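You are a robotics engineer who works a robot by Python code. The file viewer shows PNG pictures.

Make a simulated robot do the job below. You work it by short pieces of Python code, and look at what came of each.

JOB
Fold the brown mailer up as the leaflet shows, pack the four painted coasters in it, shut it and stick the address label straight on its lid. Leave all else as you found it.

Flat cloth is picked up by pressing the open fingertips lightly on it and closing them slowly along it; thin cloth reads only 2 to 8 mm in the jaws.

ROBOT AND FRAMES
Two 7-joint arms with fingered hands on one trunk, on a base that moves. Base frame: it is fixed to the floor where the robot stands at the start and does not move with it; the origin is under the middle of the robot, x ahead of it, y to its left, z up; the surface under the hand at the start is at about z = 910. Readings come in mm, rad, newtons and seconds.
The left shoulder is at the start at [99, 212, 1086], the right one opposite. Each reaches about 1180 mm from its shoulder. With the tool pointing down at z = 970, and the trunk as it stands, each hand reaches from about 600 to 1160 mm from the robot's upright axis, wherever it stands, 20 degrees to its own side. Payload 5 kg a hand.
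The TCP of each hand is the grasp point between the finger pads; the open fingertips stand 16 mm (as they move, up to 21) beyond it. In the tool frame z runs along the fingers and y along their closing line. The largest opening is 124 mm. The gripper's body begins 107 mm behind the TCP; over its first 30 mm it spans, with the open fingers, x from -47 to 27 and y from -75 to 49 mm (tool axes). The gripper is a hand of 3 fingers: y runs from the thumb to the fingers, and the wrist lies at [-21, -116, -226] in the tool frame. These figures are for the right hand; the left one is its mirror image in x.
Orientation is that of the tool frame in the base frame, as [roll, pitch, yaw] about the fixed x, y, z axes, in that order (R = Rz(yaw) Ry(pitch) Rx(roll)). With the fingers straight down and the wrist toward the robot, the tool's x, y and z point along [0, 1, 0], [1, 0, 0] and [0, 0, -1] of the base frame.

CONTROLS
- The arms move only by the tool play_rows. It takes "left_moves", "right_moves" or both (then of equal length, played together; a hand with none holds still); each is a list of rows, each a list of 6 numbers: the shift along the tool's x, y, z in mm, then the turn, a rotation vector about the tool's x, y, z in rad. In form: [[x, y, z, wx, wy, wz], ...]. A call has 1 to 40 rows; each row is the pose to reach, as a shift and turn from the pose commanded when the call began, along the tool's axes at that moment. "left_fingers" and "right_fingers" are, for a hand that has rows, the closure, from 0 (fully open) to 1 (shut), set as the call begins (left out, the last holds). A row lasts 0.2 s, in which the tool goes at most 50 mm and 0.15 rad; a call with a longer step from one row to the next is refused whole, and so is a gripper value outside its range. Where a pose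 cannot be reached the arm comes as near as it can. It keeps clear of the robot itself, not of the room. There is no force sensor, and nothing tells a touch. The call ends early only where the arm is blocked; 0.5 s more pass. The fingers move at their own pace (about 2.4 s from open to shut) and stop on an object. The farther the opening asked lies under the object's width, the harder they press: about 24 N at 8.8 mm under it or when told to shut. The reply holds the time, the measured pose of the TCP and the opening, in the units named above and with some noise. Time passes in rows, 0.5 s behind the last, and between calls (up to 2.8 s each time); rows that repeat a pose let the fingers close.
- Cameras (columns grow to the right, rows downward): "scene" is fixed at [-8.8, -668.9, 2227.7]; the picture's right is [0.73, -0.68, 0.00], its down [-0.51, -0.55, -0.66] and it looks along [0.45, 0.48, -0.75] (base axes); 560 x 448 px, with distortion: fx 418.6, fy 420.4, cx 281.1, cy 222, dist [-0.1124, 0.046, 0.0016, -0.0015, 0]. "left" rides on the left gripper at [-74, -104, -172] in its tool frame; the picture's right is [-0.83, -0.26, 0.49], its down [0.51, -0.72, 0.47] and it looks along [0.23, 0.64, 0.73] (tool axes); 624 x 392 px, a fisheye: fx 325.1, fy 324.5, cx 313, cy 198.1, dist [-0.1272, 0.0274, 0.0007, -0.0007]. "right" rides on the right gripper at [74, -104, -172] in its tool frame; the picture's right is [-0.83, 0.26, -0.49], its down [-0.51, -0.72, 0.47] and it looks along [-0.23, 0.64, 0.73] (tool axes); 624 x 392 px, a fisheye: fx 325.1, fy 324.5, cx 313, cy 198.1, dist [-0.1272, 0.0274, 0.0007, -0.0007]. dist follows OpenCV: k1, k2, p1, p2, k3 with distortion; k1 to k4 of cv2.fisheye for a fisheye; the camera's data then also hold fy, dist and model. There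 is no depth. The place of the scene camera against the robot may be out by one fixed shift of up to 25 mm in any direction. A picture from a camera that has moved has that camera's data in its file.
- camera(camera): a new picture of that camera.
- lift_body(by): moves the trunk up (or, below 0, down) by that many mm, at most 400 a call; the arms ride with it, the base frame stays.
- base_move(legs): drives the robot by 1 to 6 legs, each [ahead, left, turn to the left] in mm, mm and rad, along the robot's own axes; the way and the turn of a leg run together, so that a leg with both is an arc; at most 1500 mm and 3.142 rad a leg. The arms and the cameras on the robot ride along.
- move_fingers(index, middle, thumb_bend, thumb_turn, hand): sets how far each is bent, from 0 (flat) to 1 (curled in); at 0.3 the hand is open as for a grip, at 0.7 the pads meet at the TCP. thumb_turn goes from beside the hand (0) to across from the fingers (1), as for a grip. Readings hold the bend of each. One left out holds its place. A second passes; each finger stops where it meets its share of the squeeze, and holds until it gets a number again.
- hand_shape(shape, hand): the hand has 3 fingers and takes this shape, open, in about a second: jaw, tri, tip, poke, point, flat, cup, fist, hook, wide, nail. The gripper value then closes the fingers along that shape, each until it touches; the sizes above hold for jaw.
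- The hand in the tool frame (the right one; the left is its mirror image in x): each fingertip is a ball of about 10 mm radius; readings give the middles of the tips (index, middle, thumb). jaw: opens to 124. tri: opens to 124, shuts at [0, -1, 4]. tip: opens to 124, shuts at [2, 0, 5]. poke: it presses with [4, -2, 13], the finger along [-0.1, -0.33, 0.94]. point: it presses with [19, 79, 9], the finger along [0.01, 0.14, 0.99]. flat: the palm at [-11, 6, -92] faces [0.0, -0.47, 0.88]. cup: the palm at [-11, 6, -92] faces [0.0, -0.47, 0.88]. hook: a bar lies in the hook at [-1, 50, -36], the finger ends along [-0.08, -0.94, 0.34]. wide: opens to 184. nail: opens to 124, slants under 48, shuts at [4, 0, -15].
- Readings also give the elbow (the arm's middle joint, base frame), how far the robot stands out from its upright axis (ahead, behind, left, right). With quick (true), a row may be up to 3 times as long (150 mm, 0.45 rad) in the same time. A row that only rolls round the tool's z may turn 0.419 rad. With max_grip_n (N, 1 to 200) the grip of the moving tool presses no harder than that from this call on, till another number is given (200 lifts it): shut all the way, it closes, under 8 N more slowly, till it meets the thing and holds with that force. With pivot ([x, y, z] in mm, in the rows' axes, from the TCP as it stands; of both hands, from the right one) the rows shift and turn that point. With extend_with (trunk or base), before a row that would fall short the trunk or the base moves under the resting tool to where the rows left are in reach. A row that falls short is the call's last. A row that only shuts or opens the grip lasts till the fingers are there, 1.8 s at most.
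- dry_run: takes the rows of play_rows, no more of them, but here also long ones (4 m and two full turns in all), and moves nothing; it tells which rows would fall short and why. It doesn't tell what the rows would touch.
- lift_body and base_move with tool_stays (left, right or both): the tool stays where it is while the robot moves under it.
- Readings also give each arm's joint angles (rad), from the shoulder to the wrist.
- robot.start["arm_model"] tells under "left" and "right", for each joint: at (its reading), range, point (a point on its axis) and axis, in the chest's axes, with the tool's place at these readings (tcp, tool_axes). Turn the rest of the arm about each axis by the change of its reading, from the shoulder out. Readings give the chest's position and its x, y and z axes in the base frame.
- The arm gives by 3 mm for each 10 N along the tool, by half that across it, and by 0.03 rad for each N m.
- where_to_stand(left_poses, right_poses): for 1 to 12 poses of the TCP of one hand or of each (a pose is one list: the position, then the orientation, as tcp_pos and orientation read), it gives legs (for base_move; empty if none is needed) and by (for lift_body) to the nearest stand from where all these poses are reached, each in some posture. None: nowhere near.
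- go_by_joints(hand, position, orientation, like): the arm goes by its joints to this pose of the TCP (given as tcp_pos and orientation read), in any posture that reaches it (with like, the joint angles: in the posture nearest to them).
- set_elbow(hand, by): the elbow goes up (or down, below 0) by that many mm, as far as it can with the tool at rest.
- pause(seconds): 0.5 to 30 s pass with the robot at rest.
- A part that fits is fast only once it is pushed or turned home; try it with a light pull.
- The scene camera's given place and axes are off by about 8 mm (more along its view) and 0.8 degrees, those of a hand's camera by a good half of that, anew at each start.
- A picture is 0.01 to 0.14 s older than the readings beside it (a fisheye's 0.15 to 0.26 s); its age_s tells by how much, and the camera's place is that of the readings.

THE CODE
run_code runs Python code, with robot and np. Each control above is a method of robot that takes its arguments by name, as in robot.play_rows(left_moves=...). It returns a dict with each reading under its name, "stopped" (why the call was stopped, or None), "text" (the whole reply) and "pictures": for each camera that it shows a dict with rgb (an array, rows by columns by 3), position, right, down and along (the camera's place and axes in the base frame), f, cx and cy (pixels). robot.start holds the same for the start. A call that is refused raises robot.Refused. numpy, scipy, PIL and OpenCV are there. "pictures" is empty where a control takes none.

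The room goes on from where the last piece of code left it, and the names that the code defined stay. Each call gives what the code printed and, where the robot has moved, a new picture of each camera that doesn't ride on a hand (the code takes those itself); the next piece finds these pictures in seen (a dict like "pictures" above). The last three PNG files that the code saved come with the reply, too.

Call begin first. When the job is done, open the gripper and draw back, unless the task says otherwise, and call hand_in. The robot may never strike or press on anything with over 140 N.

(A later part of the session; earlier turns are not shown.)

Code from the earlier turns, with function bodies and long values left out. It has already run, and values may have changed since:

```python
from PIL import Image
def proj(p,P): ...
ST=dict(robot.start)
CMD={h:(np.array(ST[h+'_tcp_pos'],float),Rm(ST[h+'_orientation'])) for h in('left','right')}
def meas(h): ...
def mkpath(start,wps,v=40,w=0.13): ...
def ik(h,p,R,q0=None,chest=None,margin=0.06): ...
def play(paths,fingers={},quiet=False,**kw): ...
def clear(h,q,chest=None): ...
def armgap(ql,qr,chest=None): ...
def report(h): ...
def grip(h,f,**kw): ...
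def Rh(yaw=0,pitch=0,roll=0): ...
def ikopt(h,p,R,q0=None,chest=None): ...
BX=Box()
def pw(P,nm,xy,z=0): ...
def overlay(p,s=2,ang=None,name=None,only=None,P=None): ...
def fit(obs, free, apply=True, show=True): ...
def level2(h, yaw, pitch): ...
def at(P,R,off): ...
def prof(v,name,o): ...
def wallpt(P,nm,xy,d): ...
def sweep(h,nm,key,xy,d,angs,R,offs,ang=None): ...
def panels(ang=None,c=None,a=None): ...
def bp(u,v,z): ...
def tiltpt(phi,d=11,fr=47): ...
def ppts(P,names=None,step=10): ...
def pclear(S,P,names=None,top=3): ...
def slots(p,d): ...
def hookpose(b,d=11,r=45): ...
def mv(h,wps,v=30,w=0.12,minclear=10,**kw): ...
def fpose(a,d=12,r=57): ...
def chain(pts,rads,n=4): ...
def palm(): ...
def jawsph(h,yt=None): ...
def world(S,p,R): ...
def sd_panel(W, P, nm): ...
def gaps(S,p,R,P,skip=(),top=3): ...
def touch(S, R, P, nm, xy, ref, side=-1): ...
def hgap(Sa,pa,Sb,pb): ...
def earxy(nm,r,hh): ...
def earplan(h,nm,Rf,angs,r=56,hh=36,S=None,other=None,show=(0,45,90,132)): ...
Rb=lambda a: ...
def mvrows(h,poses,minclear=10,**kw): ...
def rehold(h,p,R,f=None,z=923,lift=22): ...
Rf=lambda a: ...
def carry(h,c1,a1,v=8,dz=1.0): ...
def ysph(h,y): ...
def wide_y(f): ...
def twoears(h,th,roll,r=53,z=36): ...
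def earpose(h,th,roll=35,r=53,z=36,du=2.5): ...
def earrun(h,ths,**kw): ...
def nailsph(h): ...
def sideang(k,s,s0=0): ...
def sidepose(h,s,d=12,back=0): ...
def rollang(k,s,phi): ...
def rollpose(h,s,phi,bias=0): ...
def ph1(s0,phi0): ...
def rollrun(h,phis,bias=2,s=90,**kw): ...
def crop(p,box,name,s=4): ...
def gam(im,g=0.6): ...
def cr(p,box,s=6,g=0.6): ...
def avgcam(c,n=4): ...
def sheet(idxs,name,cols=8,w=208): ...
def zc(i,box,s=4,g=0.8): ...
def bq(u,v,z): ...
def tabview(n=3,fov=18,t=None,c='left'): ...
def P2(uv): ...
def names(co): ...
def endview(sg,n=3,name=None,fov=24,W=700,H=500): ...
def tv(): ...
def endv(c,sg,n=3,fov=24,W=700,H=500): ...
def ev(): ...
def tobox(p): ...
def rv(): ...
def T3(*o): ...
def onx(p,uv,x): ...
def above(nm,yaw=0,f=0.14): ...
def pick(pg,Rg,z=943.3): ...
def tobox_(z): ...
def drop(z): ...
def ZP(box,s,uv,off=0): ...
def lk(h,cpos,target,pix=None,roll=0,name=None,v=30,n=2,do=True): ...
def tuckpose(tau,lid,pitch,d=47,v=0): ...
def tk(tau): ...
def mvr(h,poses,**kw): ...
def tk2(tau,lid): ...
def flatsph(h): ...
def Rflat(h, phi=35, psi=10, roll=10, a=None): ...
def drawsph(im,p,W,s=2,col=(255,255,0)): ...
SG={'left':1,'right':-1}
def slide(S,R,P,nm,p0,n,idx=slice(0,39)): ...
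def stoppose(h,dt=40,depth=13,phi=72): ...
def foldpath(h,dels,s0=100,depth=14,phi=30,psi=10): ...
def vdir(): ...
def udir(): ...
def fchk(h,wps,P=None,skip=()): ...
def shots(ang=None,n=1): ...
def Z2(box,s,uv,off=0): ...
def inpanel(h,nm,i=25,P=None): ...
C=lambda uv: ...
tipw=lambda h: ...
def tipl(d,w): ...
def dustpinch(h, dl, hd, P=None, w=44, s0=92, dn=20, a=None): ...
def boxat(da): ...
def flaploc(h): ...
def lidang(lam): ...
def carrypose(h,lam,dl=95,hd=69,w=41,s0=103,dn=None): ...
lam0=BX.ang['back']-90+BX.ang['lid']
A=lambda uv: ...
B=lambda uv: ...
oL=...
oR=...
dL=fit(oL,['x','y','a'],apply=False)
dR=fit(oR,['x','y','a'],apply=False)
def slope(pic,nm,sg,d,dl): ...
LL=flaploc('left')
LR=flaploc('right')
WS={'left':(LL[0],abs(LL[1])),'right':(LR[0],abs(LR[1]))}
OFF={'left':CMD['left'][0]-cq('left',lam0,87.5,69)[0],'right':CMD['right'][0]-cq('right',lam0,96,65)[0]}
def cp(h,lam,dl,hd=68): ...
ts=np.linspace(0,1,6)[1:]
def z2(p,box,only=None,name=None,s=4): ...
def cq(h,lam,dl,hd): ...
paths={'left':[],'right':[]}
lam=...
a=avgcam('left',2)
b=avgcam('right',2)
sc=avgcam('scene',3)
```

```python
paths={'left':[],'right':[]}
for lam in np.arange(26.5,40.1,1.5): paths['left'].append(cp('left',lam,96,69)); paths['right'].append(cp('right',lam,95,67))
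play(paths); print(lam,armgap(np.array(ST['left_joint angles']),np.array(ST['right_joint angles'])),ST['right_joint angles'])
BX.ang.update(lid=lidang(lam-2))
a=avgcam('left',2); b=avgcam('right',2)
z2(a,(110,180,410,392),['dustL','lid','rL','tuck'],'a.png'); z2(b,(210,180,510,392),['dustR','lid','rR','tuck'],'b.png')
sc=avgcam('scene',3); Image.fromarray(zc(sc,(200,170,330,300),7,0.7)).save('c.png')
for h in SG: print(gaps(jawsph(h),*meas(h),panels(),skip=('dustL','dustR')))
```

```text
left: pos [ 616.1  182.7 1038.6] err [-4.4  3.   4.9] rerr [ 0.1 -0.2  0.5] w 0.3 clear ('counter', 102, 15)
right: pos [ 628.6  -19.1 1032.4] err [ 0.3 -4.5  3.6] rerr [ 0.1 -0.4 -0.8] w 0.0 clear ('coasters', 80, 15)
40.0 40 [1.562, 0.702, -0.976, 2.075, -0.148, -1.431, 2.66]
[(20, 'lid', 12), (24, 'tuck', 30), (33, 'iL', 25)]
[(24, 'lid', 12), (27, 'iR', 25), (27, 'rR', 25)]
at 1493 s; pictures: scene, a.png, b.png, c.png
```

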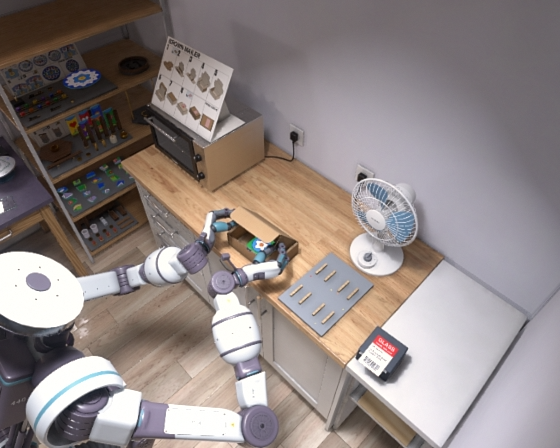

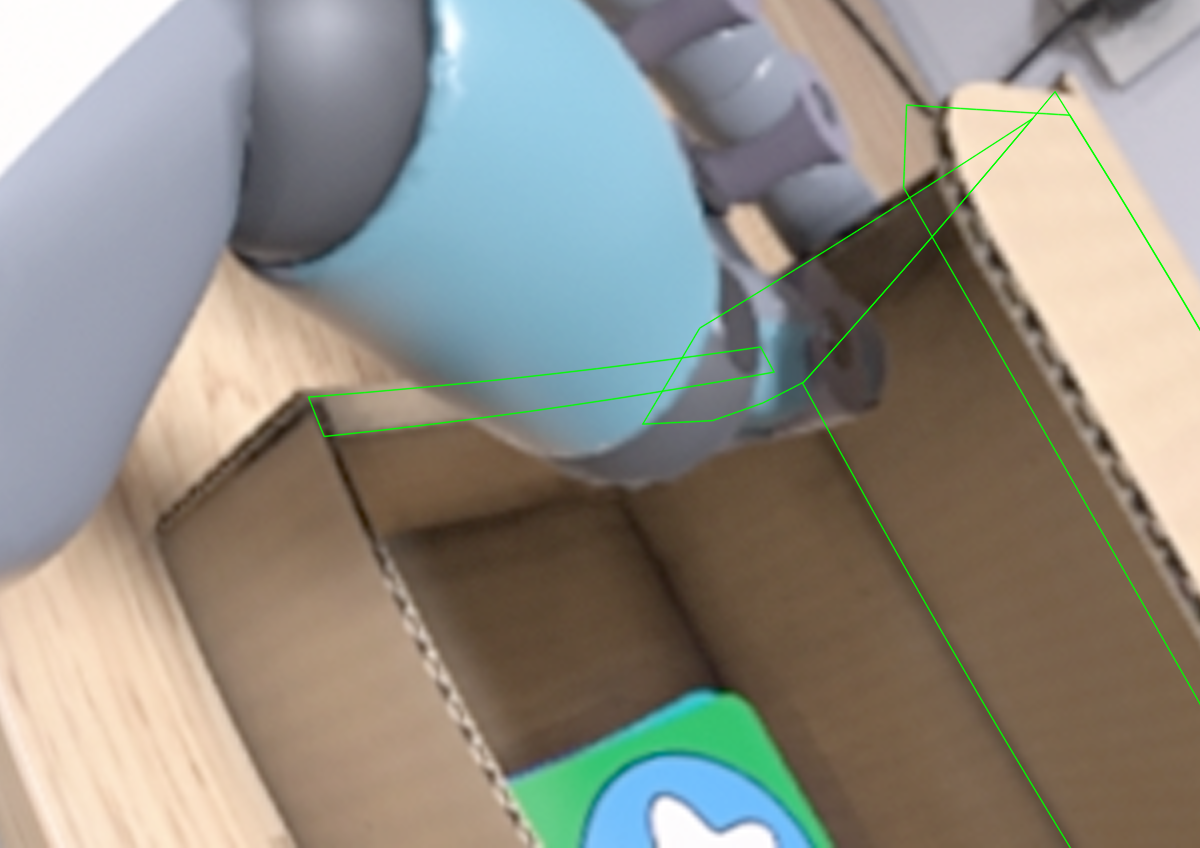

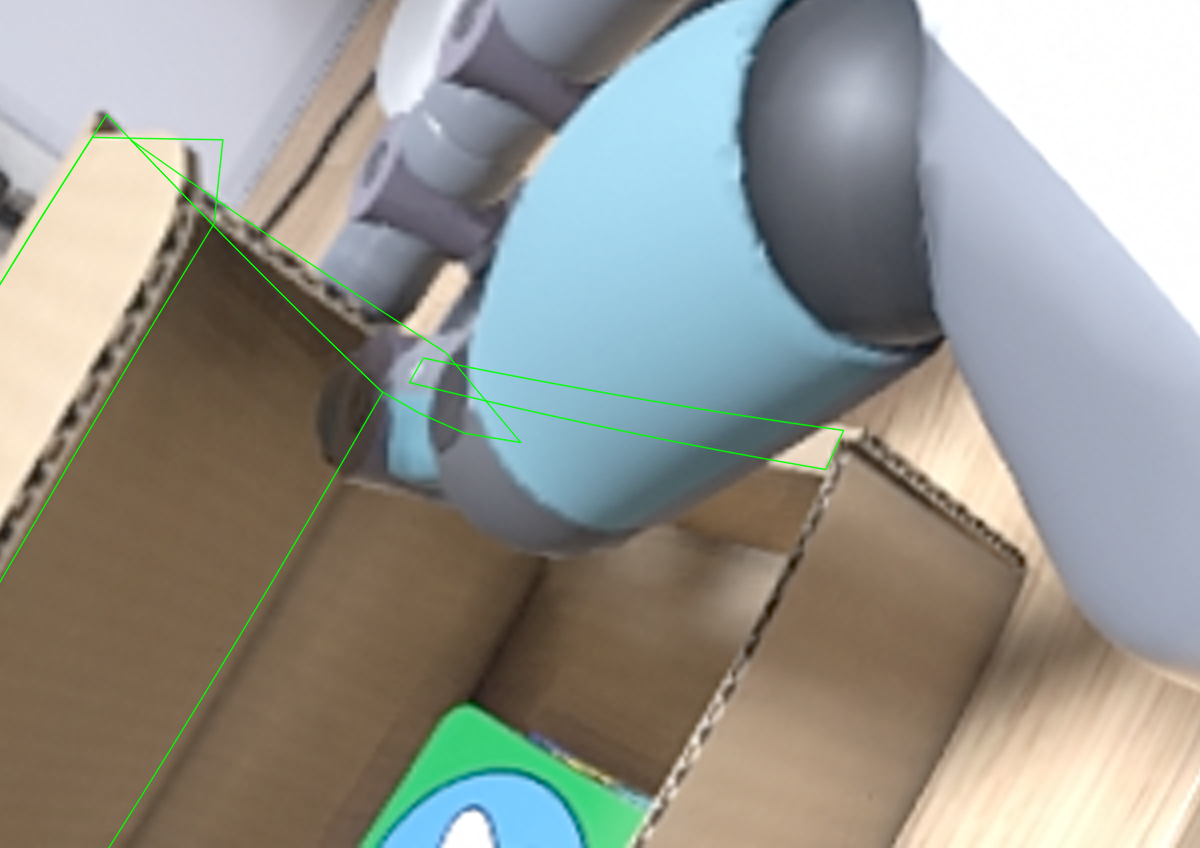

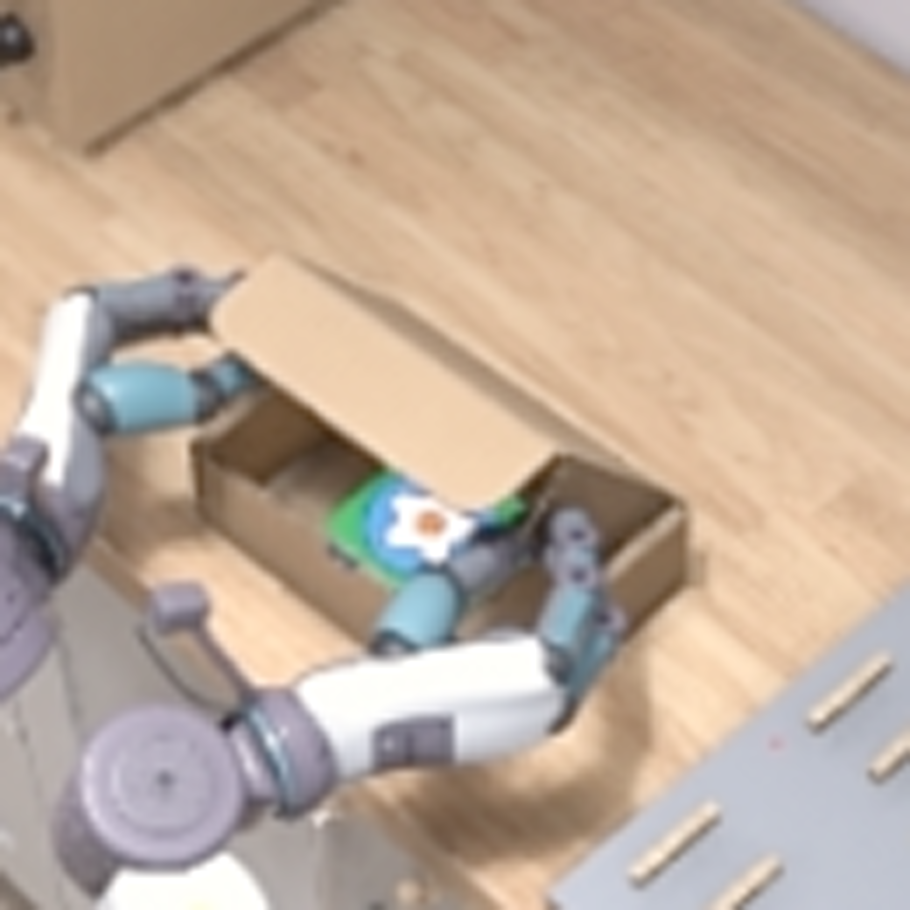

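```python
paths={'left':[],'right':[]}
for lam in np.arange(41.5,50.6,1.5): paths['left'].append(cp('left',lam,96,69)); paths['right'].append(cp('right',lam,95,67))
for t in (0.33,0.66,1): paths['left'].append((cp('left',lam,96,69)[0]+vdir()*7*t+[0,0,1.5*t],paths['left'][-1][1])); paths['right'].append((cp('right',lam,95,67)[0]-vdir()*8.5*t+[0,0,1.5*t],paths['right'][-1][1]))
play(paths); print(lam,ST['right_joint angles'])
BX.ang.update(lid=lidang(lam-2),tuck=55,dustL=90,dustR=90)
a=avgcam('left',2); b=avgcam('right',2)
z2(a,(110,180,410,392),['dustL','lid','rL','tuck'],'a.png'); z2(b,(210,180,510,392),['dustR','lid','rR','tuck'],'b.png')
sc=avgcam('scene',3); Image.fromarray(zc(sc,(200,170,330,300),7,0.7)).save('c.png')
for h in SG:
    p,R=meas(h)
    for d in (0,20,40,70,100): print(h,d,gaps(ysph(h,22),p-R[:,2]*d,R,panels()))
```

```text
left: pos [ 609.   185.4 1017.5] err [-2.7 -0.7  0.4] rerr [ 0.1 -0.3  0.3] w 0.7 clear ('counter', 82, 15)
right: pos [ 622.9  -26.1 1011.8] err [ 1.1 -2.5  0.4] rerr [-0.  -0.2 -0.3] w 0.0 clear ('coasters', 61, 15)
50.5 [1.529, 0.73, -0.983, 2.089, -0.162, -1.405, 2.683]
left 0 [(6, 'dustL', 36), (14, 'rL', 25), (14, 'sL', 25)]
left 20 [(4, 'dustL', 38), (18, 'tuck', 32), (21, 'rL', 25)]
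left 40 [(17, 'dustL', 38), (20, 'tuck', 34), (28, 'rL', 25)]
left 70 [(26, 'tuck', 38), (39, 'sL', 25), (40, 'rL', 25)]
left 100 [(43, 'tuck', 38), (60, 'sL', 25), (62, 'rL', 25)]
right 0 [(7, 'dustR', 12), (8, 'rR', 25), (8, 'sR', 25)]
right 20 [(5, 'dustR', 38), (15, 'rR', 25), (15, 'sR', 25)]
right 40 [(16, 'dustR', 38), (22, 'rR', 25), (22, 'sR', 25)]
right 70 [(31, 'tuck', 38), (35, 'sR', 25), (36, 'rR', 25)]
right 100 [(46, 'tuck', 38), (57, 'sR', 25), (58, 'rR', 25)]
at 1496 s; pictures: scene, a.png, b.png, c.png
```

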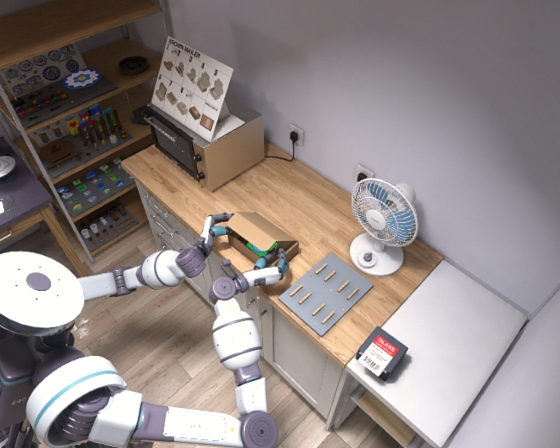

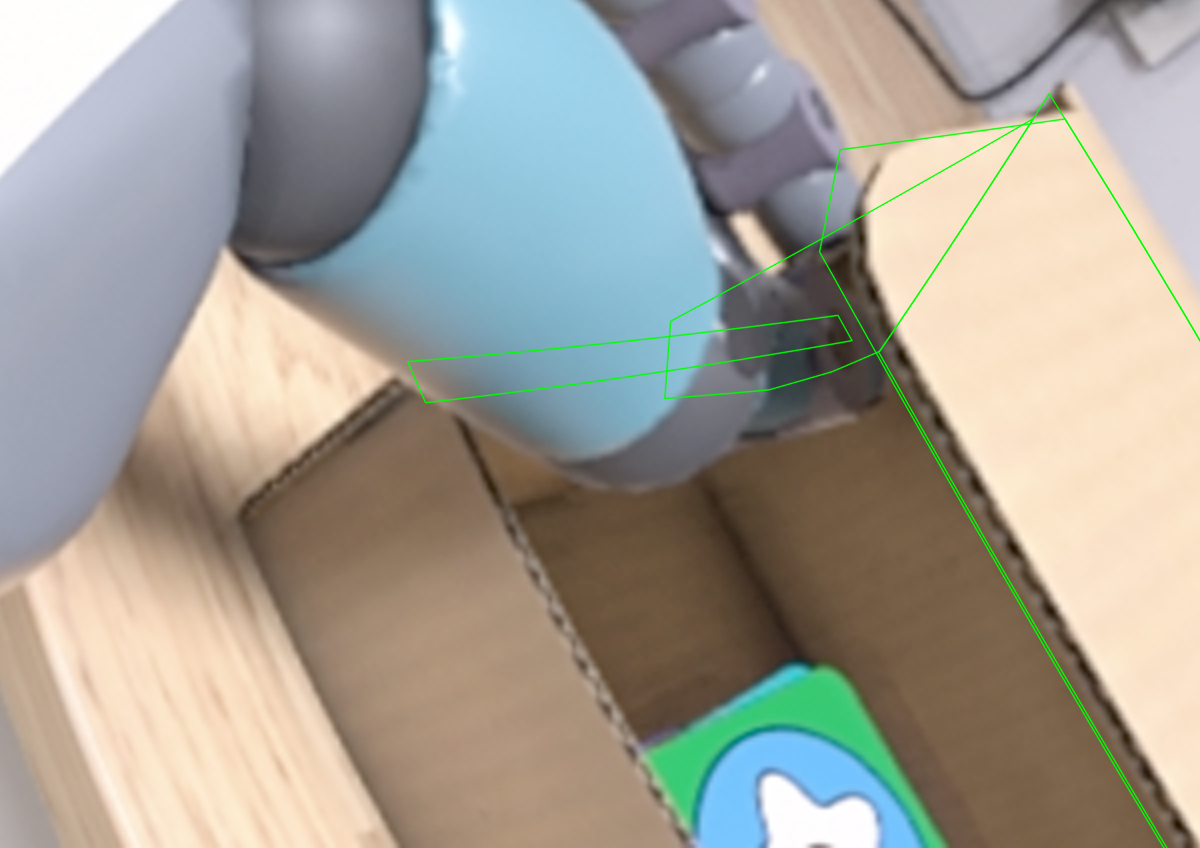

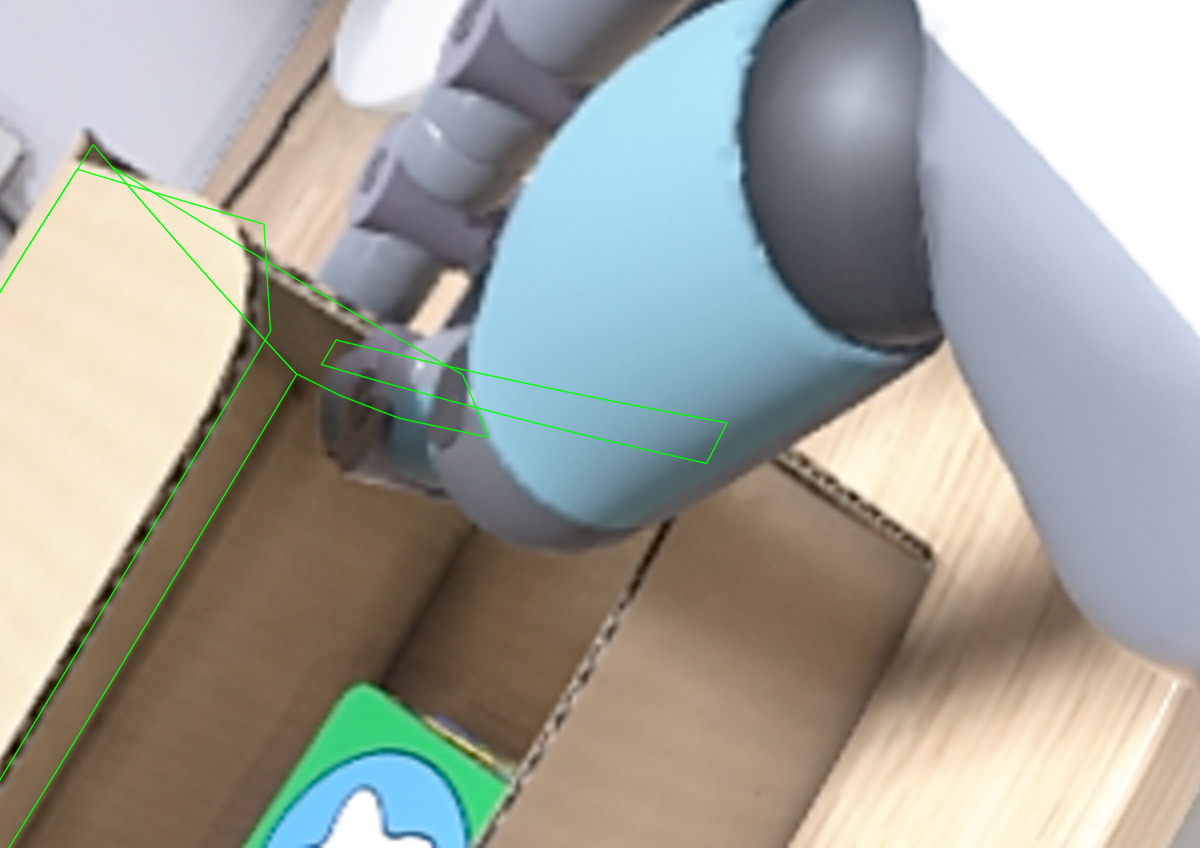

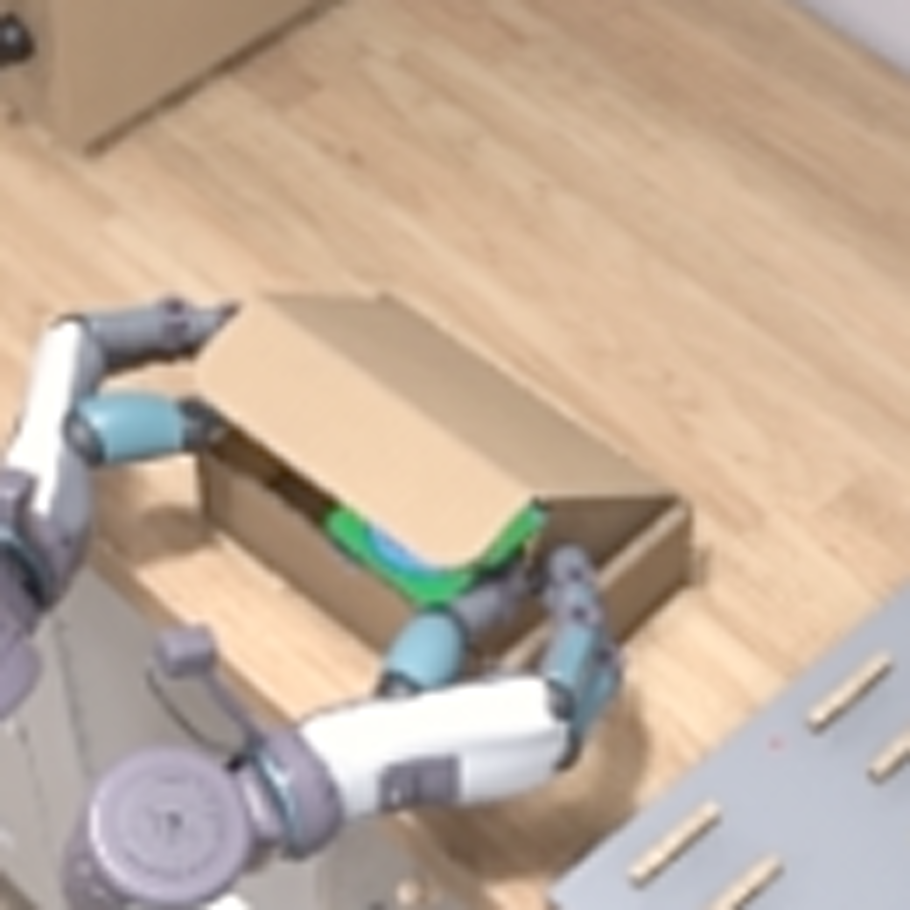

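```python
grip('right',0.74)
p,R=CMD['right']
mv('right',[(p-udir()*45+[0,0,5],R),(p-udir()*80-vdir()*40+[0,0,15],R)],v=8,quiet=True)
b=lk('right',(470,-230,1170),(640,80,990),pix=(170,200),v=20)
overlay(b,name='b.png')
def backstop(gap=1.0,z=969,y=62):
    S=ysph('right',y); R=Rh(BX.a+86.5,0); P=panels(); p0=bq(90,0,z); d=30
    for i in range(20):
        g=min(sd_panel(world(S,p0+udir()*d,R),P,nm).min() for nm in('back','lid'))-gap
        d-=g
    return p0+udir()*d,R
def bpose(lam,tau,d=37,pitch=22,y=41,v=0):
    S=ysph('left',y); P=panels({'lid':lidang(lam),'tuck':tau}); R=Rh(BX.a,pitch)
    return pw(P,'tuck',(d,v),-12)-R@S[38,:3],R,P
pA=backstop(); qA,e=ikopt('right',*pA); print(pA[0].round(),round(e,1),qA.round(2),clear('right',qA),gaps(ysph('right',62),*pA,panels()))
for lam,tau,d in((48,55,42),(50,75,40),(52,95,38),(55,106,37),(62,106,37),(68,106,37)):
    p,R,P=bpose(lam,tau,d); qB,e=ikopt('left',p,R); tip=tobox(pw(P,'tuck',(64,0),-1.5))
    print(lam,tau,p.round(),round(e,1),clear('left',qB),armgap(qB,qA),hgap(ysph('left',41),(p,R),ysph('right',62),pA),gaps(ysph('left',41),p,R,P),'tuck tip',tip.round())
```

```text
right grip 0.74 [0.6, 0.59, 0.6, 1.0] [[7.7, 25.3, 5.1], [-15.6, 26.3, 5.0], [-0.1, -27.0, 3.5]] 32.1
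look right [ 605. -147. 1027.] z [ 0.07  0.64 -0.77] ik 0.0 [ 1.86  1.1  -1.05  1.65  1.86 -0.76  0.23] ('coasters', 123, 15) [(93, 'dustR', 12), (98, 'rR', 12), (98, 'sR', 12)]
[744.  87. 969.] 0.0 [ 2.18  0.08 -1.05  0.38  1.71 -1.57 -1.26] ('fan', 51, 11) [(1, 'back', 8), (1, 'lid', 8), (31, 'dustL', 8)]
48 55 [ 613.   78. 1095.] 0.0 ('counter', 249, 15) 23 52 [(0, 'tuck', 38), (32, 'lid', 38), (87, 'front', 38)] tuck tip [ -89.    0. 1062.]
50 75 [ 614.   78. 1076.] 0.0 ('counter', 230, 15) 12 51 [(0, 'tuck', 38), (25, 'lid', 25), (67, 'front', 38)] tuck tip [ -83.    0. 1036.]
52 95 [ 620.   79. 1060.] 0.0 ('counter', 214, 15) 5 46 [(0, 'tuck', 38), (20, 'lid', 25), (52, 'front', 38)] tuck tip [ -69.    0. 1014.]
55 106 [ 622.   79. 1048.] 0.0 ('counter', 202, 15) 1 44 [(0, 'tuck', 38), (18, 'lid', 25), (41, 'front', 38)] tuck tip [ -60.   -0. 1001.]
62 106 [ 617.   78. 1030.] 0.0 ('counter', 185, 15) -2 51 [(0, 'tuck', 38), (11, 'lid', 25), (22, 'front', 38)] tuck tip [-61.   0. 984.]
68 106 [ 614.   78. 1015.] 0.0 ('counter', 169, 15) -1 54 [(0, 'tuck', 38), (5, 'lid', 25), (7, 'front', 38)] tuck tip [-61.   0. 969.]
at 1504 s; pictures: scene, b.png
```

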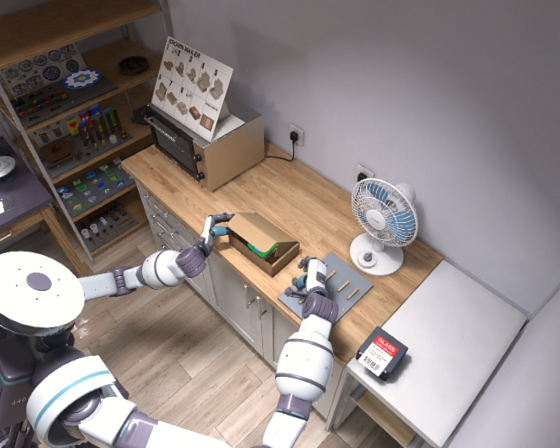

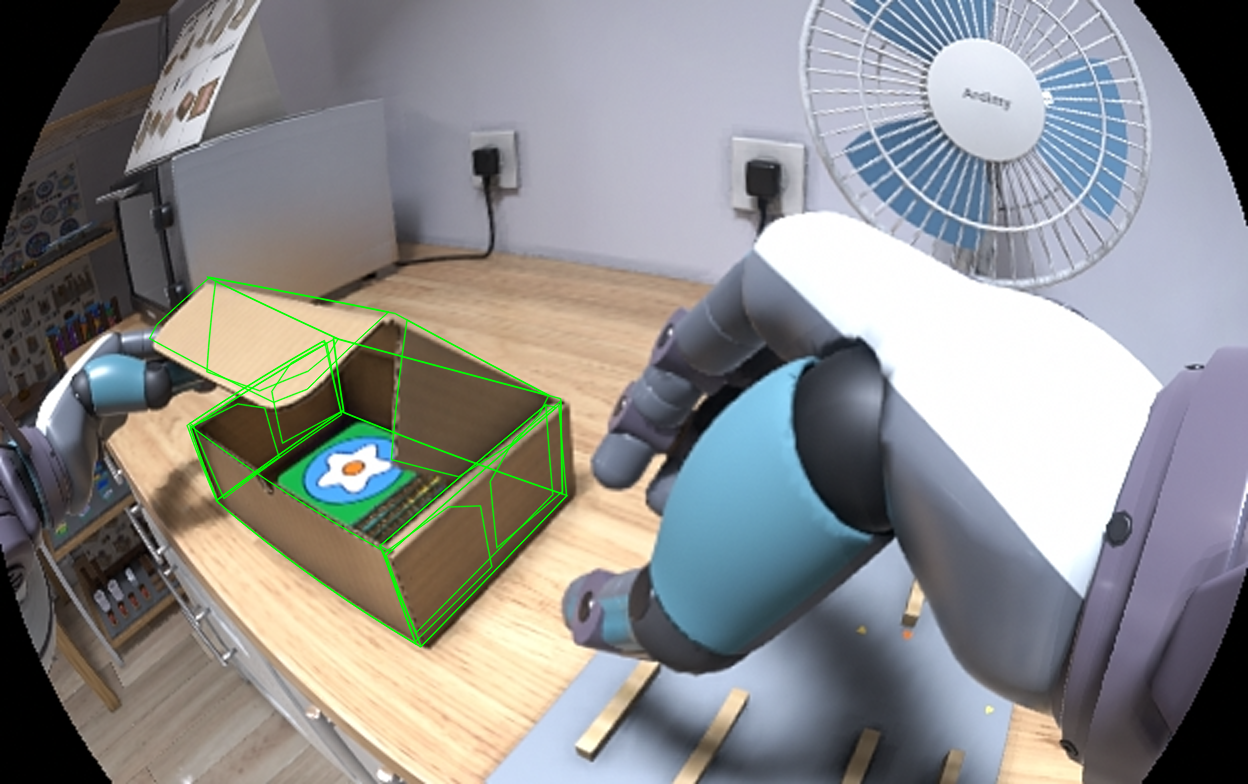

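```python
obs=[(b,'lid',(144.5,-104),(394,316)),(b,'lid',(144.5,104),(211,281)),(b,'front',(67.5,112.2),(387,552)),(b,'front',(0,112.2),(421,645)),(b,'front',(67.5,-112.2),(192,428)),(b,'front',(0,-112.2),(218,498)),
(b,'back',(67.5,-112),(563,401)),(b,'back',(0,-112),(568,497)),(b,'tuck',(64,-88),(266,403)),(b,'dustR',(60,117),(396,457))]
d=fit(obs,['x','y','a','back','lid','tuck'])
print('lam',BX.ang['back']-90+BX.ang['lid'])
def backstop(h,gap=1.0,z=968,y=14,pitch=30,yaw=0,v=0):
    S=ysph(h,y); R=Rh(BX.a-SG[h]*(90-yaw),pitch); P=panels(); p0=bq(90,v,z); d=30
    for i in range(20):
        g=min(sd_panel(world(S,p0+udir()*d,R),P,nm).min() for nm in('back','lid'))-gap
        d-=g
    return p0+udir()*d,R
def bpose(h,lam,tau,d=37,pitch=22,y=41,v=0,yaw=0):
    S=ysph(h,y); P=panels({'lid':lidang(lam),'tuck':tau}); R=Rh(BX.a-SG[h]*yaw,pitch)
    return pw(P,'tuck',(d,v),-12)-R@S[38,:3],R,P
for hA,hB in(('left','right'),('right','left')):
  for pit,yw in((30,5),(45,5),(45,15)):
    pA=backstop(hA,pitch=pit,yaw=yw); qA,e=ikopt(hA,*pA); print(hA,pit,yw,pA[0].round(),round(e,1),qA.round(2),clear(hA,qA),gaps(ysph(hA,14),*pA,panels()))
    for lam,tau,d in((48,55,42),(55,106,37),(68,106,37)):
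        p,R,P=bpose(hB,lam,tau,d); qB,e=ikopt(hB,p,R); qq={hA:qA,hB:qB}
        print('   ',lam,tau,p.round(),round(e,1),armgap(qq['left'],qq['right']),hgap(ysph(hB,41),(p,R),ysph(hA,14),pA),'tuck tip',tobox(pw(P,'tuck',(64,0),-1.5)).round())
```

```text
{'x': 645.8, 'y': 77.5, 'a': 3.6, 'back': 85.7, 'lid': 53.2, 'tuck': 52.1} res [ 0.8  0.5 -1.7 -1.5 -0.1  0.  -0.8  0.2  0.3 -1.6  1.2  1.8  0.4 -0.3 -0.6 -1.1  2.  -0.7 -1.7  3.5]
lam 48.884803955819855
left 30 5 [746.  84. 968.] 0.0 [ 2.06  0.32 -1.26  0.77 -0.79  1.11  1.92] ('oven', 69, 9) [(1, 'back', 10), (1, 'lid', 10), (35, 'dustL', 29)]
    48 55 [ 613.   75. 1095.] 0.0 176 64 tuck tip [ -91.    0. 1062.]
    55 106 [ 622.   76. 1048.] 0.0 150 48 tuck tip [ -62.    0. 1001.]
    68 106 [ 614.   75. 1015.] 0.0 146 61 tuck tip [-63.   0. 969.]
left 45 5 [747.  84. 968.] 0.0 [ 1.97  0.35 -1.19  0.77 -0.56  1.06  1.73] ('oven', 51, 9) [(1, 'back', 30), (1, 'lid', 30), (16, 'dustL', 28)]
    48 55 [ 613.   75. 1095.] 0.0 201 72 tuck tip [ -91.    0. 1062.]
    55 106 [ 622.   76. 1048.] 0.0 169 54 tuck tip [ -62.    0. 1001.]
    68 106 [ 614.   75. 1015.] 0.0 163 61 tuck tip [-63.   0. 969.]
left 45 15 [758.  85. 968.] 0.0 [ 1.95  0.43 -1.23  0.96 -0.58  0.79  1.82] ('counter', 51, 8) [(1, 'back', 30), (1, 'lid', 30), (15, 'dustL', 28)]
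    48 55 [ 613.   75. 1095.] 0.0 195 75 tuck tip [ -91.    0. 1062.]
    55 106 [ 622.   76. 1048.] 0.0 163 57 tuck tip [ -62.    0. 1001.]
    68 106 [ 614.   75. 1015.] 0.0 156 67 tuck tip [-63.   0. 969.]
right 30 5 [746.  84. 968.] 0.0 [ 1.97  0.2  -0.66  0.54  1.84 -1.5  -1.31] ('fan', 27, 11) [(1, 'back', 10), (1, 'lid', 10), (35, 'dustR', 29)]
    48 55 [ 613.   75. 1095.] 0.0 129 64 tuck tip [ -91.    0. 1062.]
    55 106 [ 622.   76. 1048.] 0.0 98 48 tuck tip [ -62.    0. 1001.]
    68 106 [ 614.   75. 1015.] 0.0 84 61 tuck tip [-63.   0. 969.]
right 45 5 [747.  84. 968.] 0.0 [ 1.89  0.16 -0.42  0.49  1.88 -1.52 -1.41] ('coasters', 9, 8) [(1, 'back', 30), (1, 'lid', 30), (16, 'dustR', 28)]
    48 55 [ 613.   75. 1095.] 0.0 165 72 tuck tip [ -91.    0. 1062.]
    55 106 [ 622.   76. 1048.] 0.0 129 54 tuck tip [ -62.    0. 1001.]
    68 106 [ 614.   75. 1015.] 0.0 110 61 tuck tip [-63.   0. 969.]
right 45 15 [758.  85. 968.] 0.0 [ 1.76  0.22 -0.41  0.77  1.83 -1.31 -1.24] ('coasters', -15, 8) [(1, 'back', 30), (1, 'lid', 30), (15, 'dustR', 28)]
    48 55 [ 613.   75. 1095.] 0.0 180 75 tuck tip [ -91.    0. 1062.]
    55 106 [ 622.   76. 1048.] 0.0 144 57 tuck tip [ -62.    0. 1001.]
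    68 106 [ 614.   75. 1015.] 0.0 126 67 tuck tip [-63.   0. 969.]
at 1504 s; pictures: none, as the robot has not moved
```

```python
def jchk(h,wps,S=None,P=None,skip=()):
    S=jawsph(h) if S is None else S; P=P or panels(); return min(gaps(S,p,R,P,skip=skip,top=1)[0] for p,R in mkpath(CMD[h],wps,10,0.06))
def achk(h,wps):
    o='left' if h=='right' else 'right'; q=np.array(ST[h+'_joint angles']); qo=np.array(ST[o+'_joint angles']); m=999
    for p,R in mkpath(CMD[h],wps,30,0.15):
        q,e=ik(h,p,R,q); m=min(m,armgap(q,qo) if h=='left' else armgap(qo,q))
    return m
p,R,P=bpose('right',49,52,42)
wr=[(np.array([600,-120,1130.]),Rh(40,15)),(p+[0,-40,60],R),(p+[0,0,20],R)]
print(jchk('right',wr,ysph('right',41)),achk('right',wr),achk('right',wr+[bpose('right',49,66,42)[:2]]))
```

```text
(19, 'tuck', 38) 68 38
at 1504 s; pictures: none, as the robot has not moved
```

```python
mv('right',wr,v=20,f=0.5,quiet=True)
mvr('right',[(p+[0,0,10],R),(p+[0,0,3],R)]+[bpose('right',49,t,42)[:2] for t in (52,56,60,64)])
print(ST['right_fingertips'])
grip('left',0.74)
p,R=CMD['left']
wl=[(p-udir()*45+[0,0,3],R),(p-udir()*70+vdir()*60+[0,0,10],R)]
print(jchk('left',wl,ysph('left',26),panels({'tuck':64})),achk('left',wl))
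mv('left',wl,v=8,quiet=True)
a=lk('left',(520,390,1150),(630,80,1000),pix=(450,200),v=20)
overlay(a,ang={'tuck':64},name='a.png'); b=avgcam('right',1); overlay(b,ang={'tuck':64},name='b.png')
```

```text
right: pos [ 612.8   74.2 1084.9] err [ 1.6 -1.1 -0.6] rerr [-0.2  0.4  0.2] w 61.8 clear ('counter', 240, 15)
[[8.2, 41.3, 4.4], [-14.7, 40.3, 4.9], [-0.1, -42.4, 2.4]]
left grip 0.74 [0.6, 0.59, 0.6, 1.0] [[-8.2, 25.1, 5.0], [15.5, 26.3, 5.4], [0.2, -27.1, 4.5]] 31.2
(7, 'dustL', 37) 44
look left [ 638.  280. 1009.] z [-0.04 -0.68 -0.73] ik 0.0 [ 1.66  0.79 -0.71  1.5   1.75 -0.98  0.12] ('oven', 29, 12) [(66, 'rL', 12), (66, 'sL', 12), (67, 'dustL', 12)]
at 1518 s; pictures: scene, a.png, b.png
```

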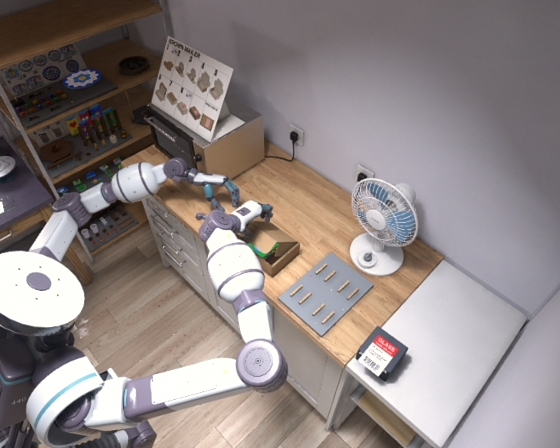

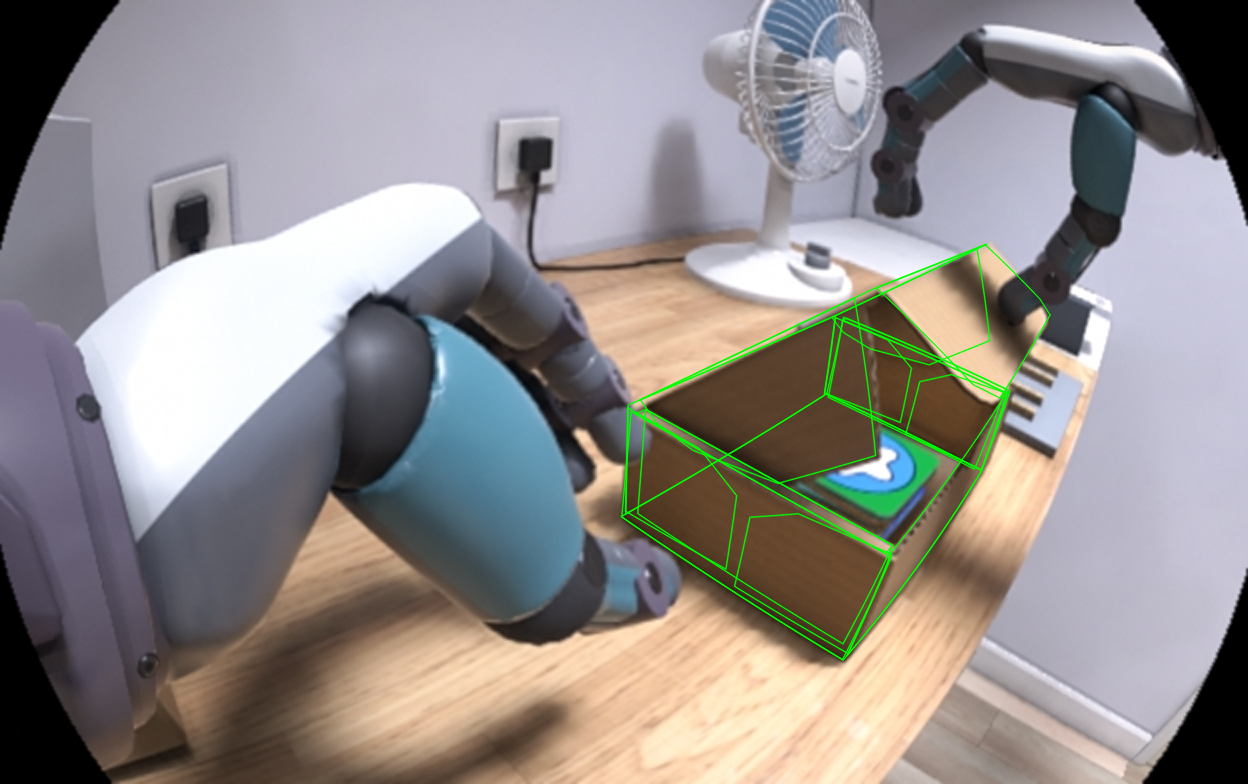

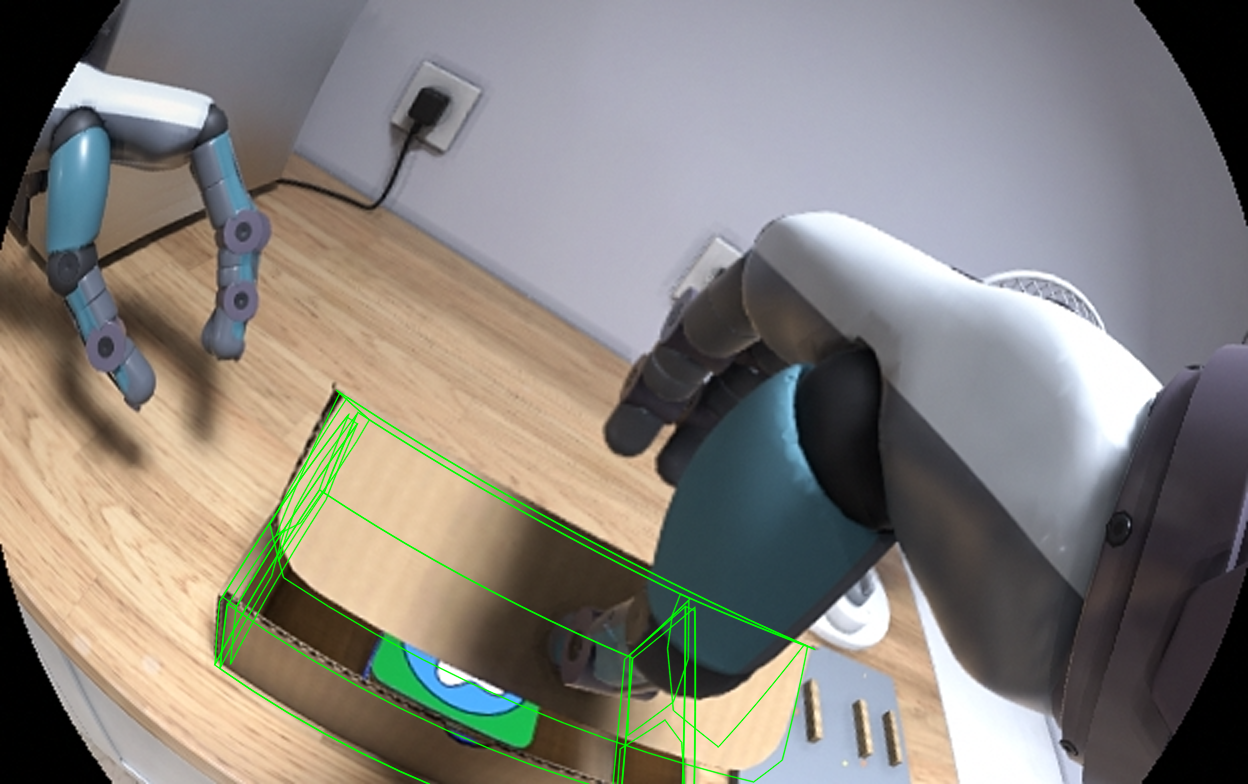

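```python
pA=backstop('left',pitch=27,yaw=5,gap=0.5)
wl=[(np.array([670,235,1050.]),Rh(-70,25)),(pA[0]+[12,80,65],Rh(-78,22)),(pA[0]+[14,0,30],pA[1]),(pA[0]+udir()*12,pA[1])]
print(pA[0].round(1),jchk('left',wl,ysph('left',26),panels({'tuck':64})),achk('left',wl))
q=np.array(ST['left_joint angles'])
for p,R in mkpath(CMD['left'],wl,40,0.15):
    q,e=ik('left',p,R,q); print(p.round(),round(e,1),q.round(2),clear('left',q))
```

```text
[745.2  83.7 968. ] (14, 'back', 11) 151
[ 643.  272. 1016.] 0.0 [ 1.86  0.85 -1.02  1.46  1.98 -0.86 -0.09] ('oven', 20, 11)
[ 649.  265. 1023.] 0.0 [ 1.88  0.82 -1.01  1.42  1.99 -0.91 -0.23] ('oven', 10, 11)
[ 654.  257. 1029.] 0.0 [ 1.9   0.78 -0.99  1.39  1.99 -0.97 -0.37] ('oven', 4, 11)
[ 659.  250. 1036.] 0.0 [ 1.92  0.74 -0.99  1.35  1.99 -1.02 -0.5 ] ('oven', 6, 11)
[ 665.  242. 1043.] 0.0 [ 1.94  0.71 -0.98  1.32  1.98 -1.07 -0.63] ('oven', 16, 11)
[ 670.  235. 1050.] 0.0 [ 1.97  0.68 -0.98  1.29  1.97 -1.12 -0.75] ('oven', 19, 11)
[ 699.  211. 1044.] 0.0 [ 2.    0.57 -0.99  1.13  1.98 -1.17 -0.84] ('oven', 14, 11)
[ 728.  187. 1039.] 0.0 [ 2.04  0.46 -1.    0.95  1.98 -1.24 -0.94] ('oven', 21, 9)
[ 757.  164. 1033.] 0.0 [ 2.09  0.33 -1.01  0.71  1.99 -1.31 -1.06] ('oven', 31, 9)
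[ 758.  137. 1021.] 0.0 [ 2.08  0.3  -1.    0.7   2.   -1.29 -1.09] ('oven', 45, 9)
[ 759.  110. 1010.] 0.0 [ 2.06  0.26 -0.99  0.67  2.02 -1.27 -1.12] ('oven', 62, 9)
[759.  84. 998.] 0.0 [ 2.04  0.22 -0.98  0.64  2.03 -1.26 -1.15] ('oven', 81, 9)
[757.  84. 968.] 0.0 [ 2.    0.23 -0.98  0.67  2.03 -1.24 -1.17] ('oven', 80, 9)
at 1518 s; pictures: none, as the robot has not moved
```

```python
pA=backstop('left',pitch=22,yaw=6,gap=0.5); Rn=CMD['left'][1]
wl=[(np.array([655,235,1040.]),Rh(-50,22)),(np.array([735,185,1045.]),Rh(-55,15)),(pA[0]+[16,25,62],Rh(-70,15)),(pA[0]+[14,0,30],pA[1]),(pA[0]+udir()*12,pA[1])]
print(pA[0].round(1),jchk('left',wl,ysph('left',26),panels({'tuck':64})),achk('left',wl))
q=np.array(ST['left_joint angles'])
for p,R in mkpath(CMD['left'],wl,40,0.15):
    q,e=ik('left',p,R,q); print(p.round(),round(e,1),q.round(2),clear('left',q),hgap(ysph('left',26),(p,R),jawsph('right'),meas('right')))
```

```text
[744.9  83.7 968. ] (14, 'back', 10) 120
[ 642.  271. 1015.] 0.0 [ 1.89  0.87 -1.06  1.51  1.9  -0.83  0.  ] ('oven', 33, 11) 157
[ 645.  262. 1021.] 0.0 [ 1.92  0.86 -1.08  1.52  1.84 -0.84 -0.05] ('oven', 40, 11) 144
[ 648.  253. 1028.] 0.0 [ 1.96  0.84 -1.1   1.53  1.77 -0.85 -0.1 ] ('oven', 53, 11) 131
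[ 652.  244. 1034.] 0.0 [ 1.99  0.82 -1.12  1.55  1.7  -0.86 -0.15] ('oven', 71, 11) 118
[ 655.  235. 1040.] 0.0 [ 2.02  0.81 -1.14  1.57  1.63 -0.87 -0.2 ] ('oven', 91, 11) 105
[ 682.  218. 1042.] 0.0 [ 2.05  0.72 -1.15  1.45  1.66 -0.93 -0.26] ('oven', 83, 11) 92
[ 708.  202. 1043.] 0.0 [ 2.08  0.63 -1.16  1.31  1.69 -0.98 -0.34] ('oven', 75, 9) 89
[ 735.  185. 1045.] 0.0 [ 2.12  0.54 -1.17  1.16  1.71 -1.04 -0.42] ('oven', 68, 9) 94
[ 744.  160. 1040.] 0.0 [ 2.11  0.46 -1.14  1.06  1.76 -1.09 -0.54] ('oven', 72, 9) 86
[ 752.  134. 1035.] 0.0 [ 2.12  0.38 -1.12  0.95  1.81 -1.13 -0.67] ('oven', 77, 9) 81
[ 761.  109. 1030.] 0.0 [ 2.13  0.29 -1.1   0.8   1.85 -1.19 -0.81] ('oven', 90, 9) 78
[ 760.   96. 1014.] 0.0 [ 2.09  0.26 -1.06  0.74  1.91 -1.22 -0.95] ('oven', 89, 9) 72
[759.  84. 998.] 0.0 [ 2.07  0.21 -1.01  0.64  1.96 -1.27 -1.1 ] ('oven', 92, 9) 69
[757.  84. 968.] 0.0 [ 2.03  0.22 -1.01  0.67  1.96 -1.25 -1.11] ('oven', 90, 9) 70
at 1518 s; pictures: none, as the robot has not moved
```

```python
mv('left',wl,v=20,f=0.9,quiet=True)
mv('left',[(pA[0]+udir()*0.5,pA[1])],v=4)
seq=[(49+(54-49)*t,66+(106-66)*t,42-5*t) for t in np.linspace(0,1,15)]
mvr('right',[bpose('right',*s)[:2] for s in seq]); print(report('left'),ST['right_fingertips'])
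BX.ang.update(lid=lidang(54),tuck=104)
a=avgcam('left',2); b=avgcam('right',2); overlay(a,name='a.png',only=['lid','tuck','front','back']); overlay(b,name='b.png',only=['lid','tuck','front'])
sc=avgcam('scene',3); im=overlay(dict(sc,rgb=gam(sc['rgb'],0.75)),s=7,only=['tuck','front','lid','sR']); Image.fromarray(im[170*7:300*7,200*7:330*7]).save('c.png')
```

```text
left: pos [744.8  81.4 968. ] err [-0.6 -2.4  0. ] rerr [-0.1 -0.1  0.3] w 13.4 clear ('oven', 88, 9)
right: pos [ 622.1   75.7 1050.8] err [-0.6 -0.3  0.4] rerr [-0.1  0.5  0.3] w 62.9 clear ('counter', 206, 15)
left: pos [744.3  83.3 969.2] err [-1.1 -0.5  1.2] rerr [-0.2 -0.   0.1] w 10.7 clear ('oven', 88, 9) [[8.2, 41.3, 4.4], [-14.7, 40.3, 4.9], [0.3, -42.9, 3.2]]
at 1527 s; pictures: scene, a.png, b.png, c.png
```

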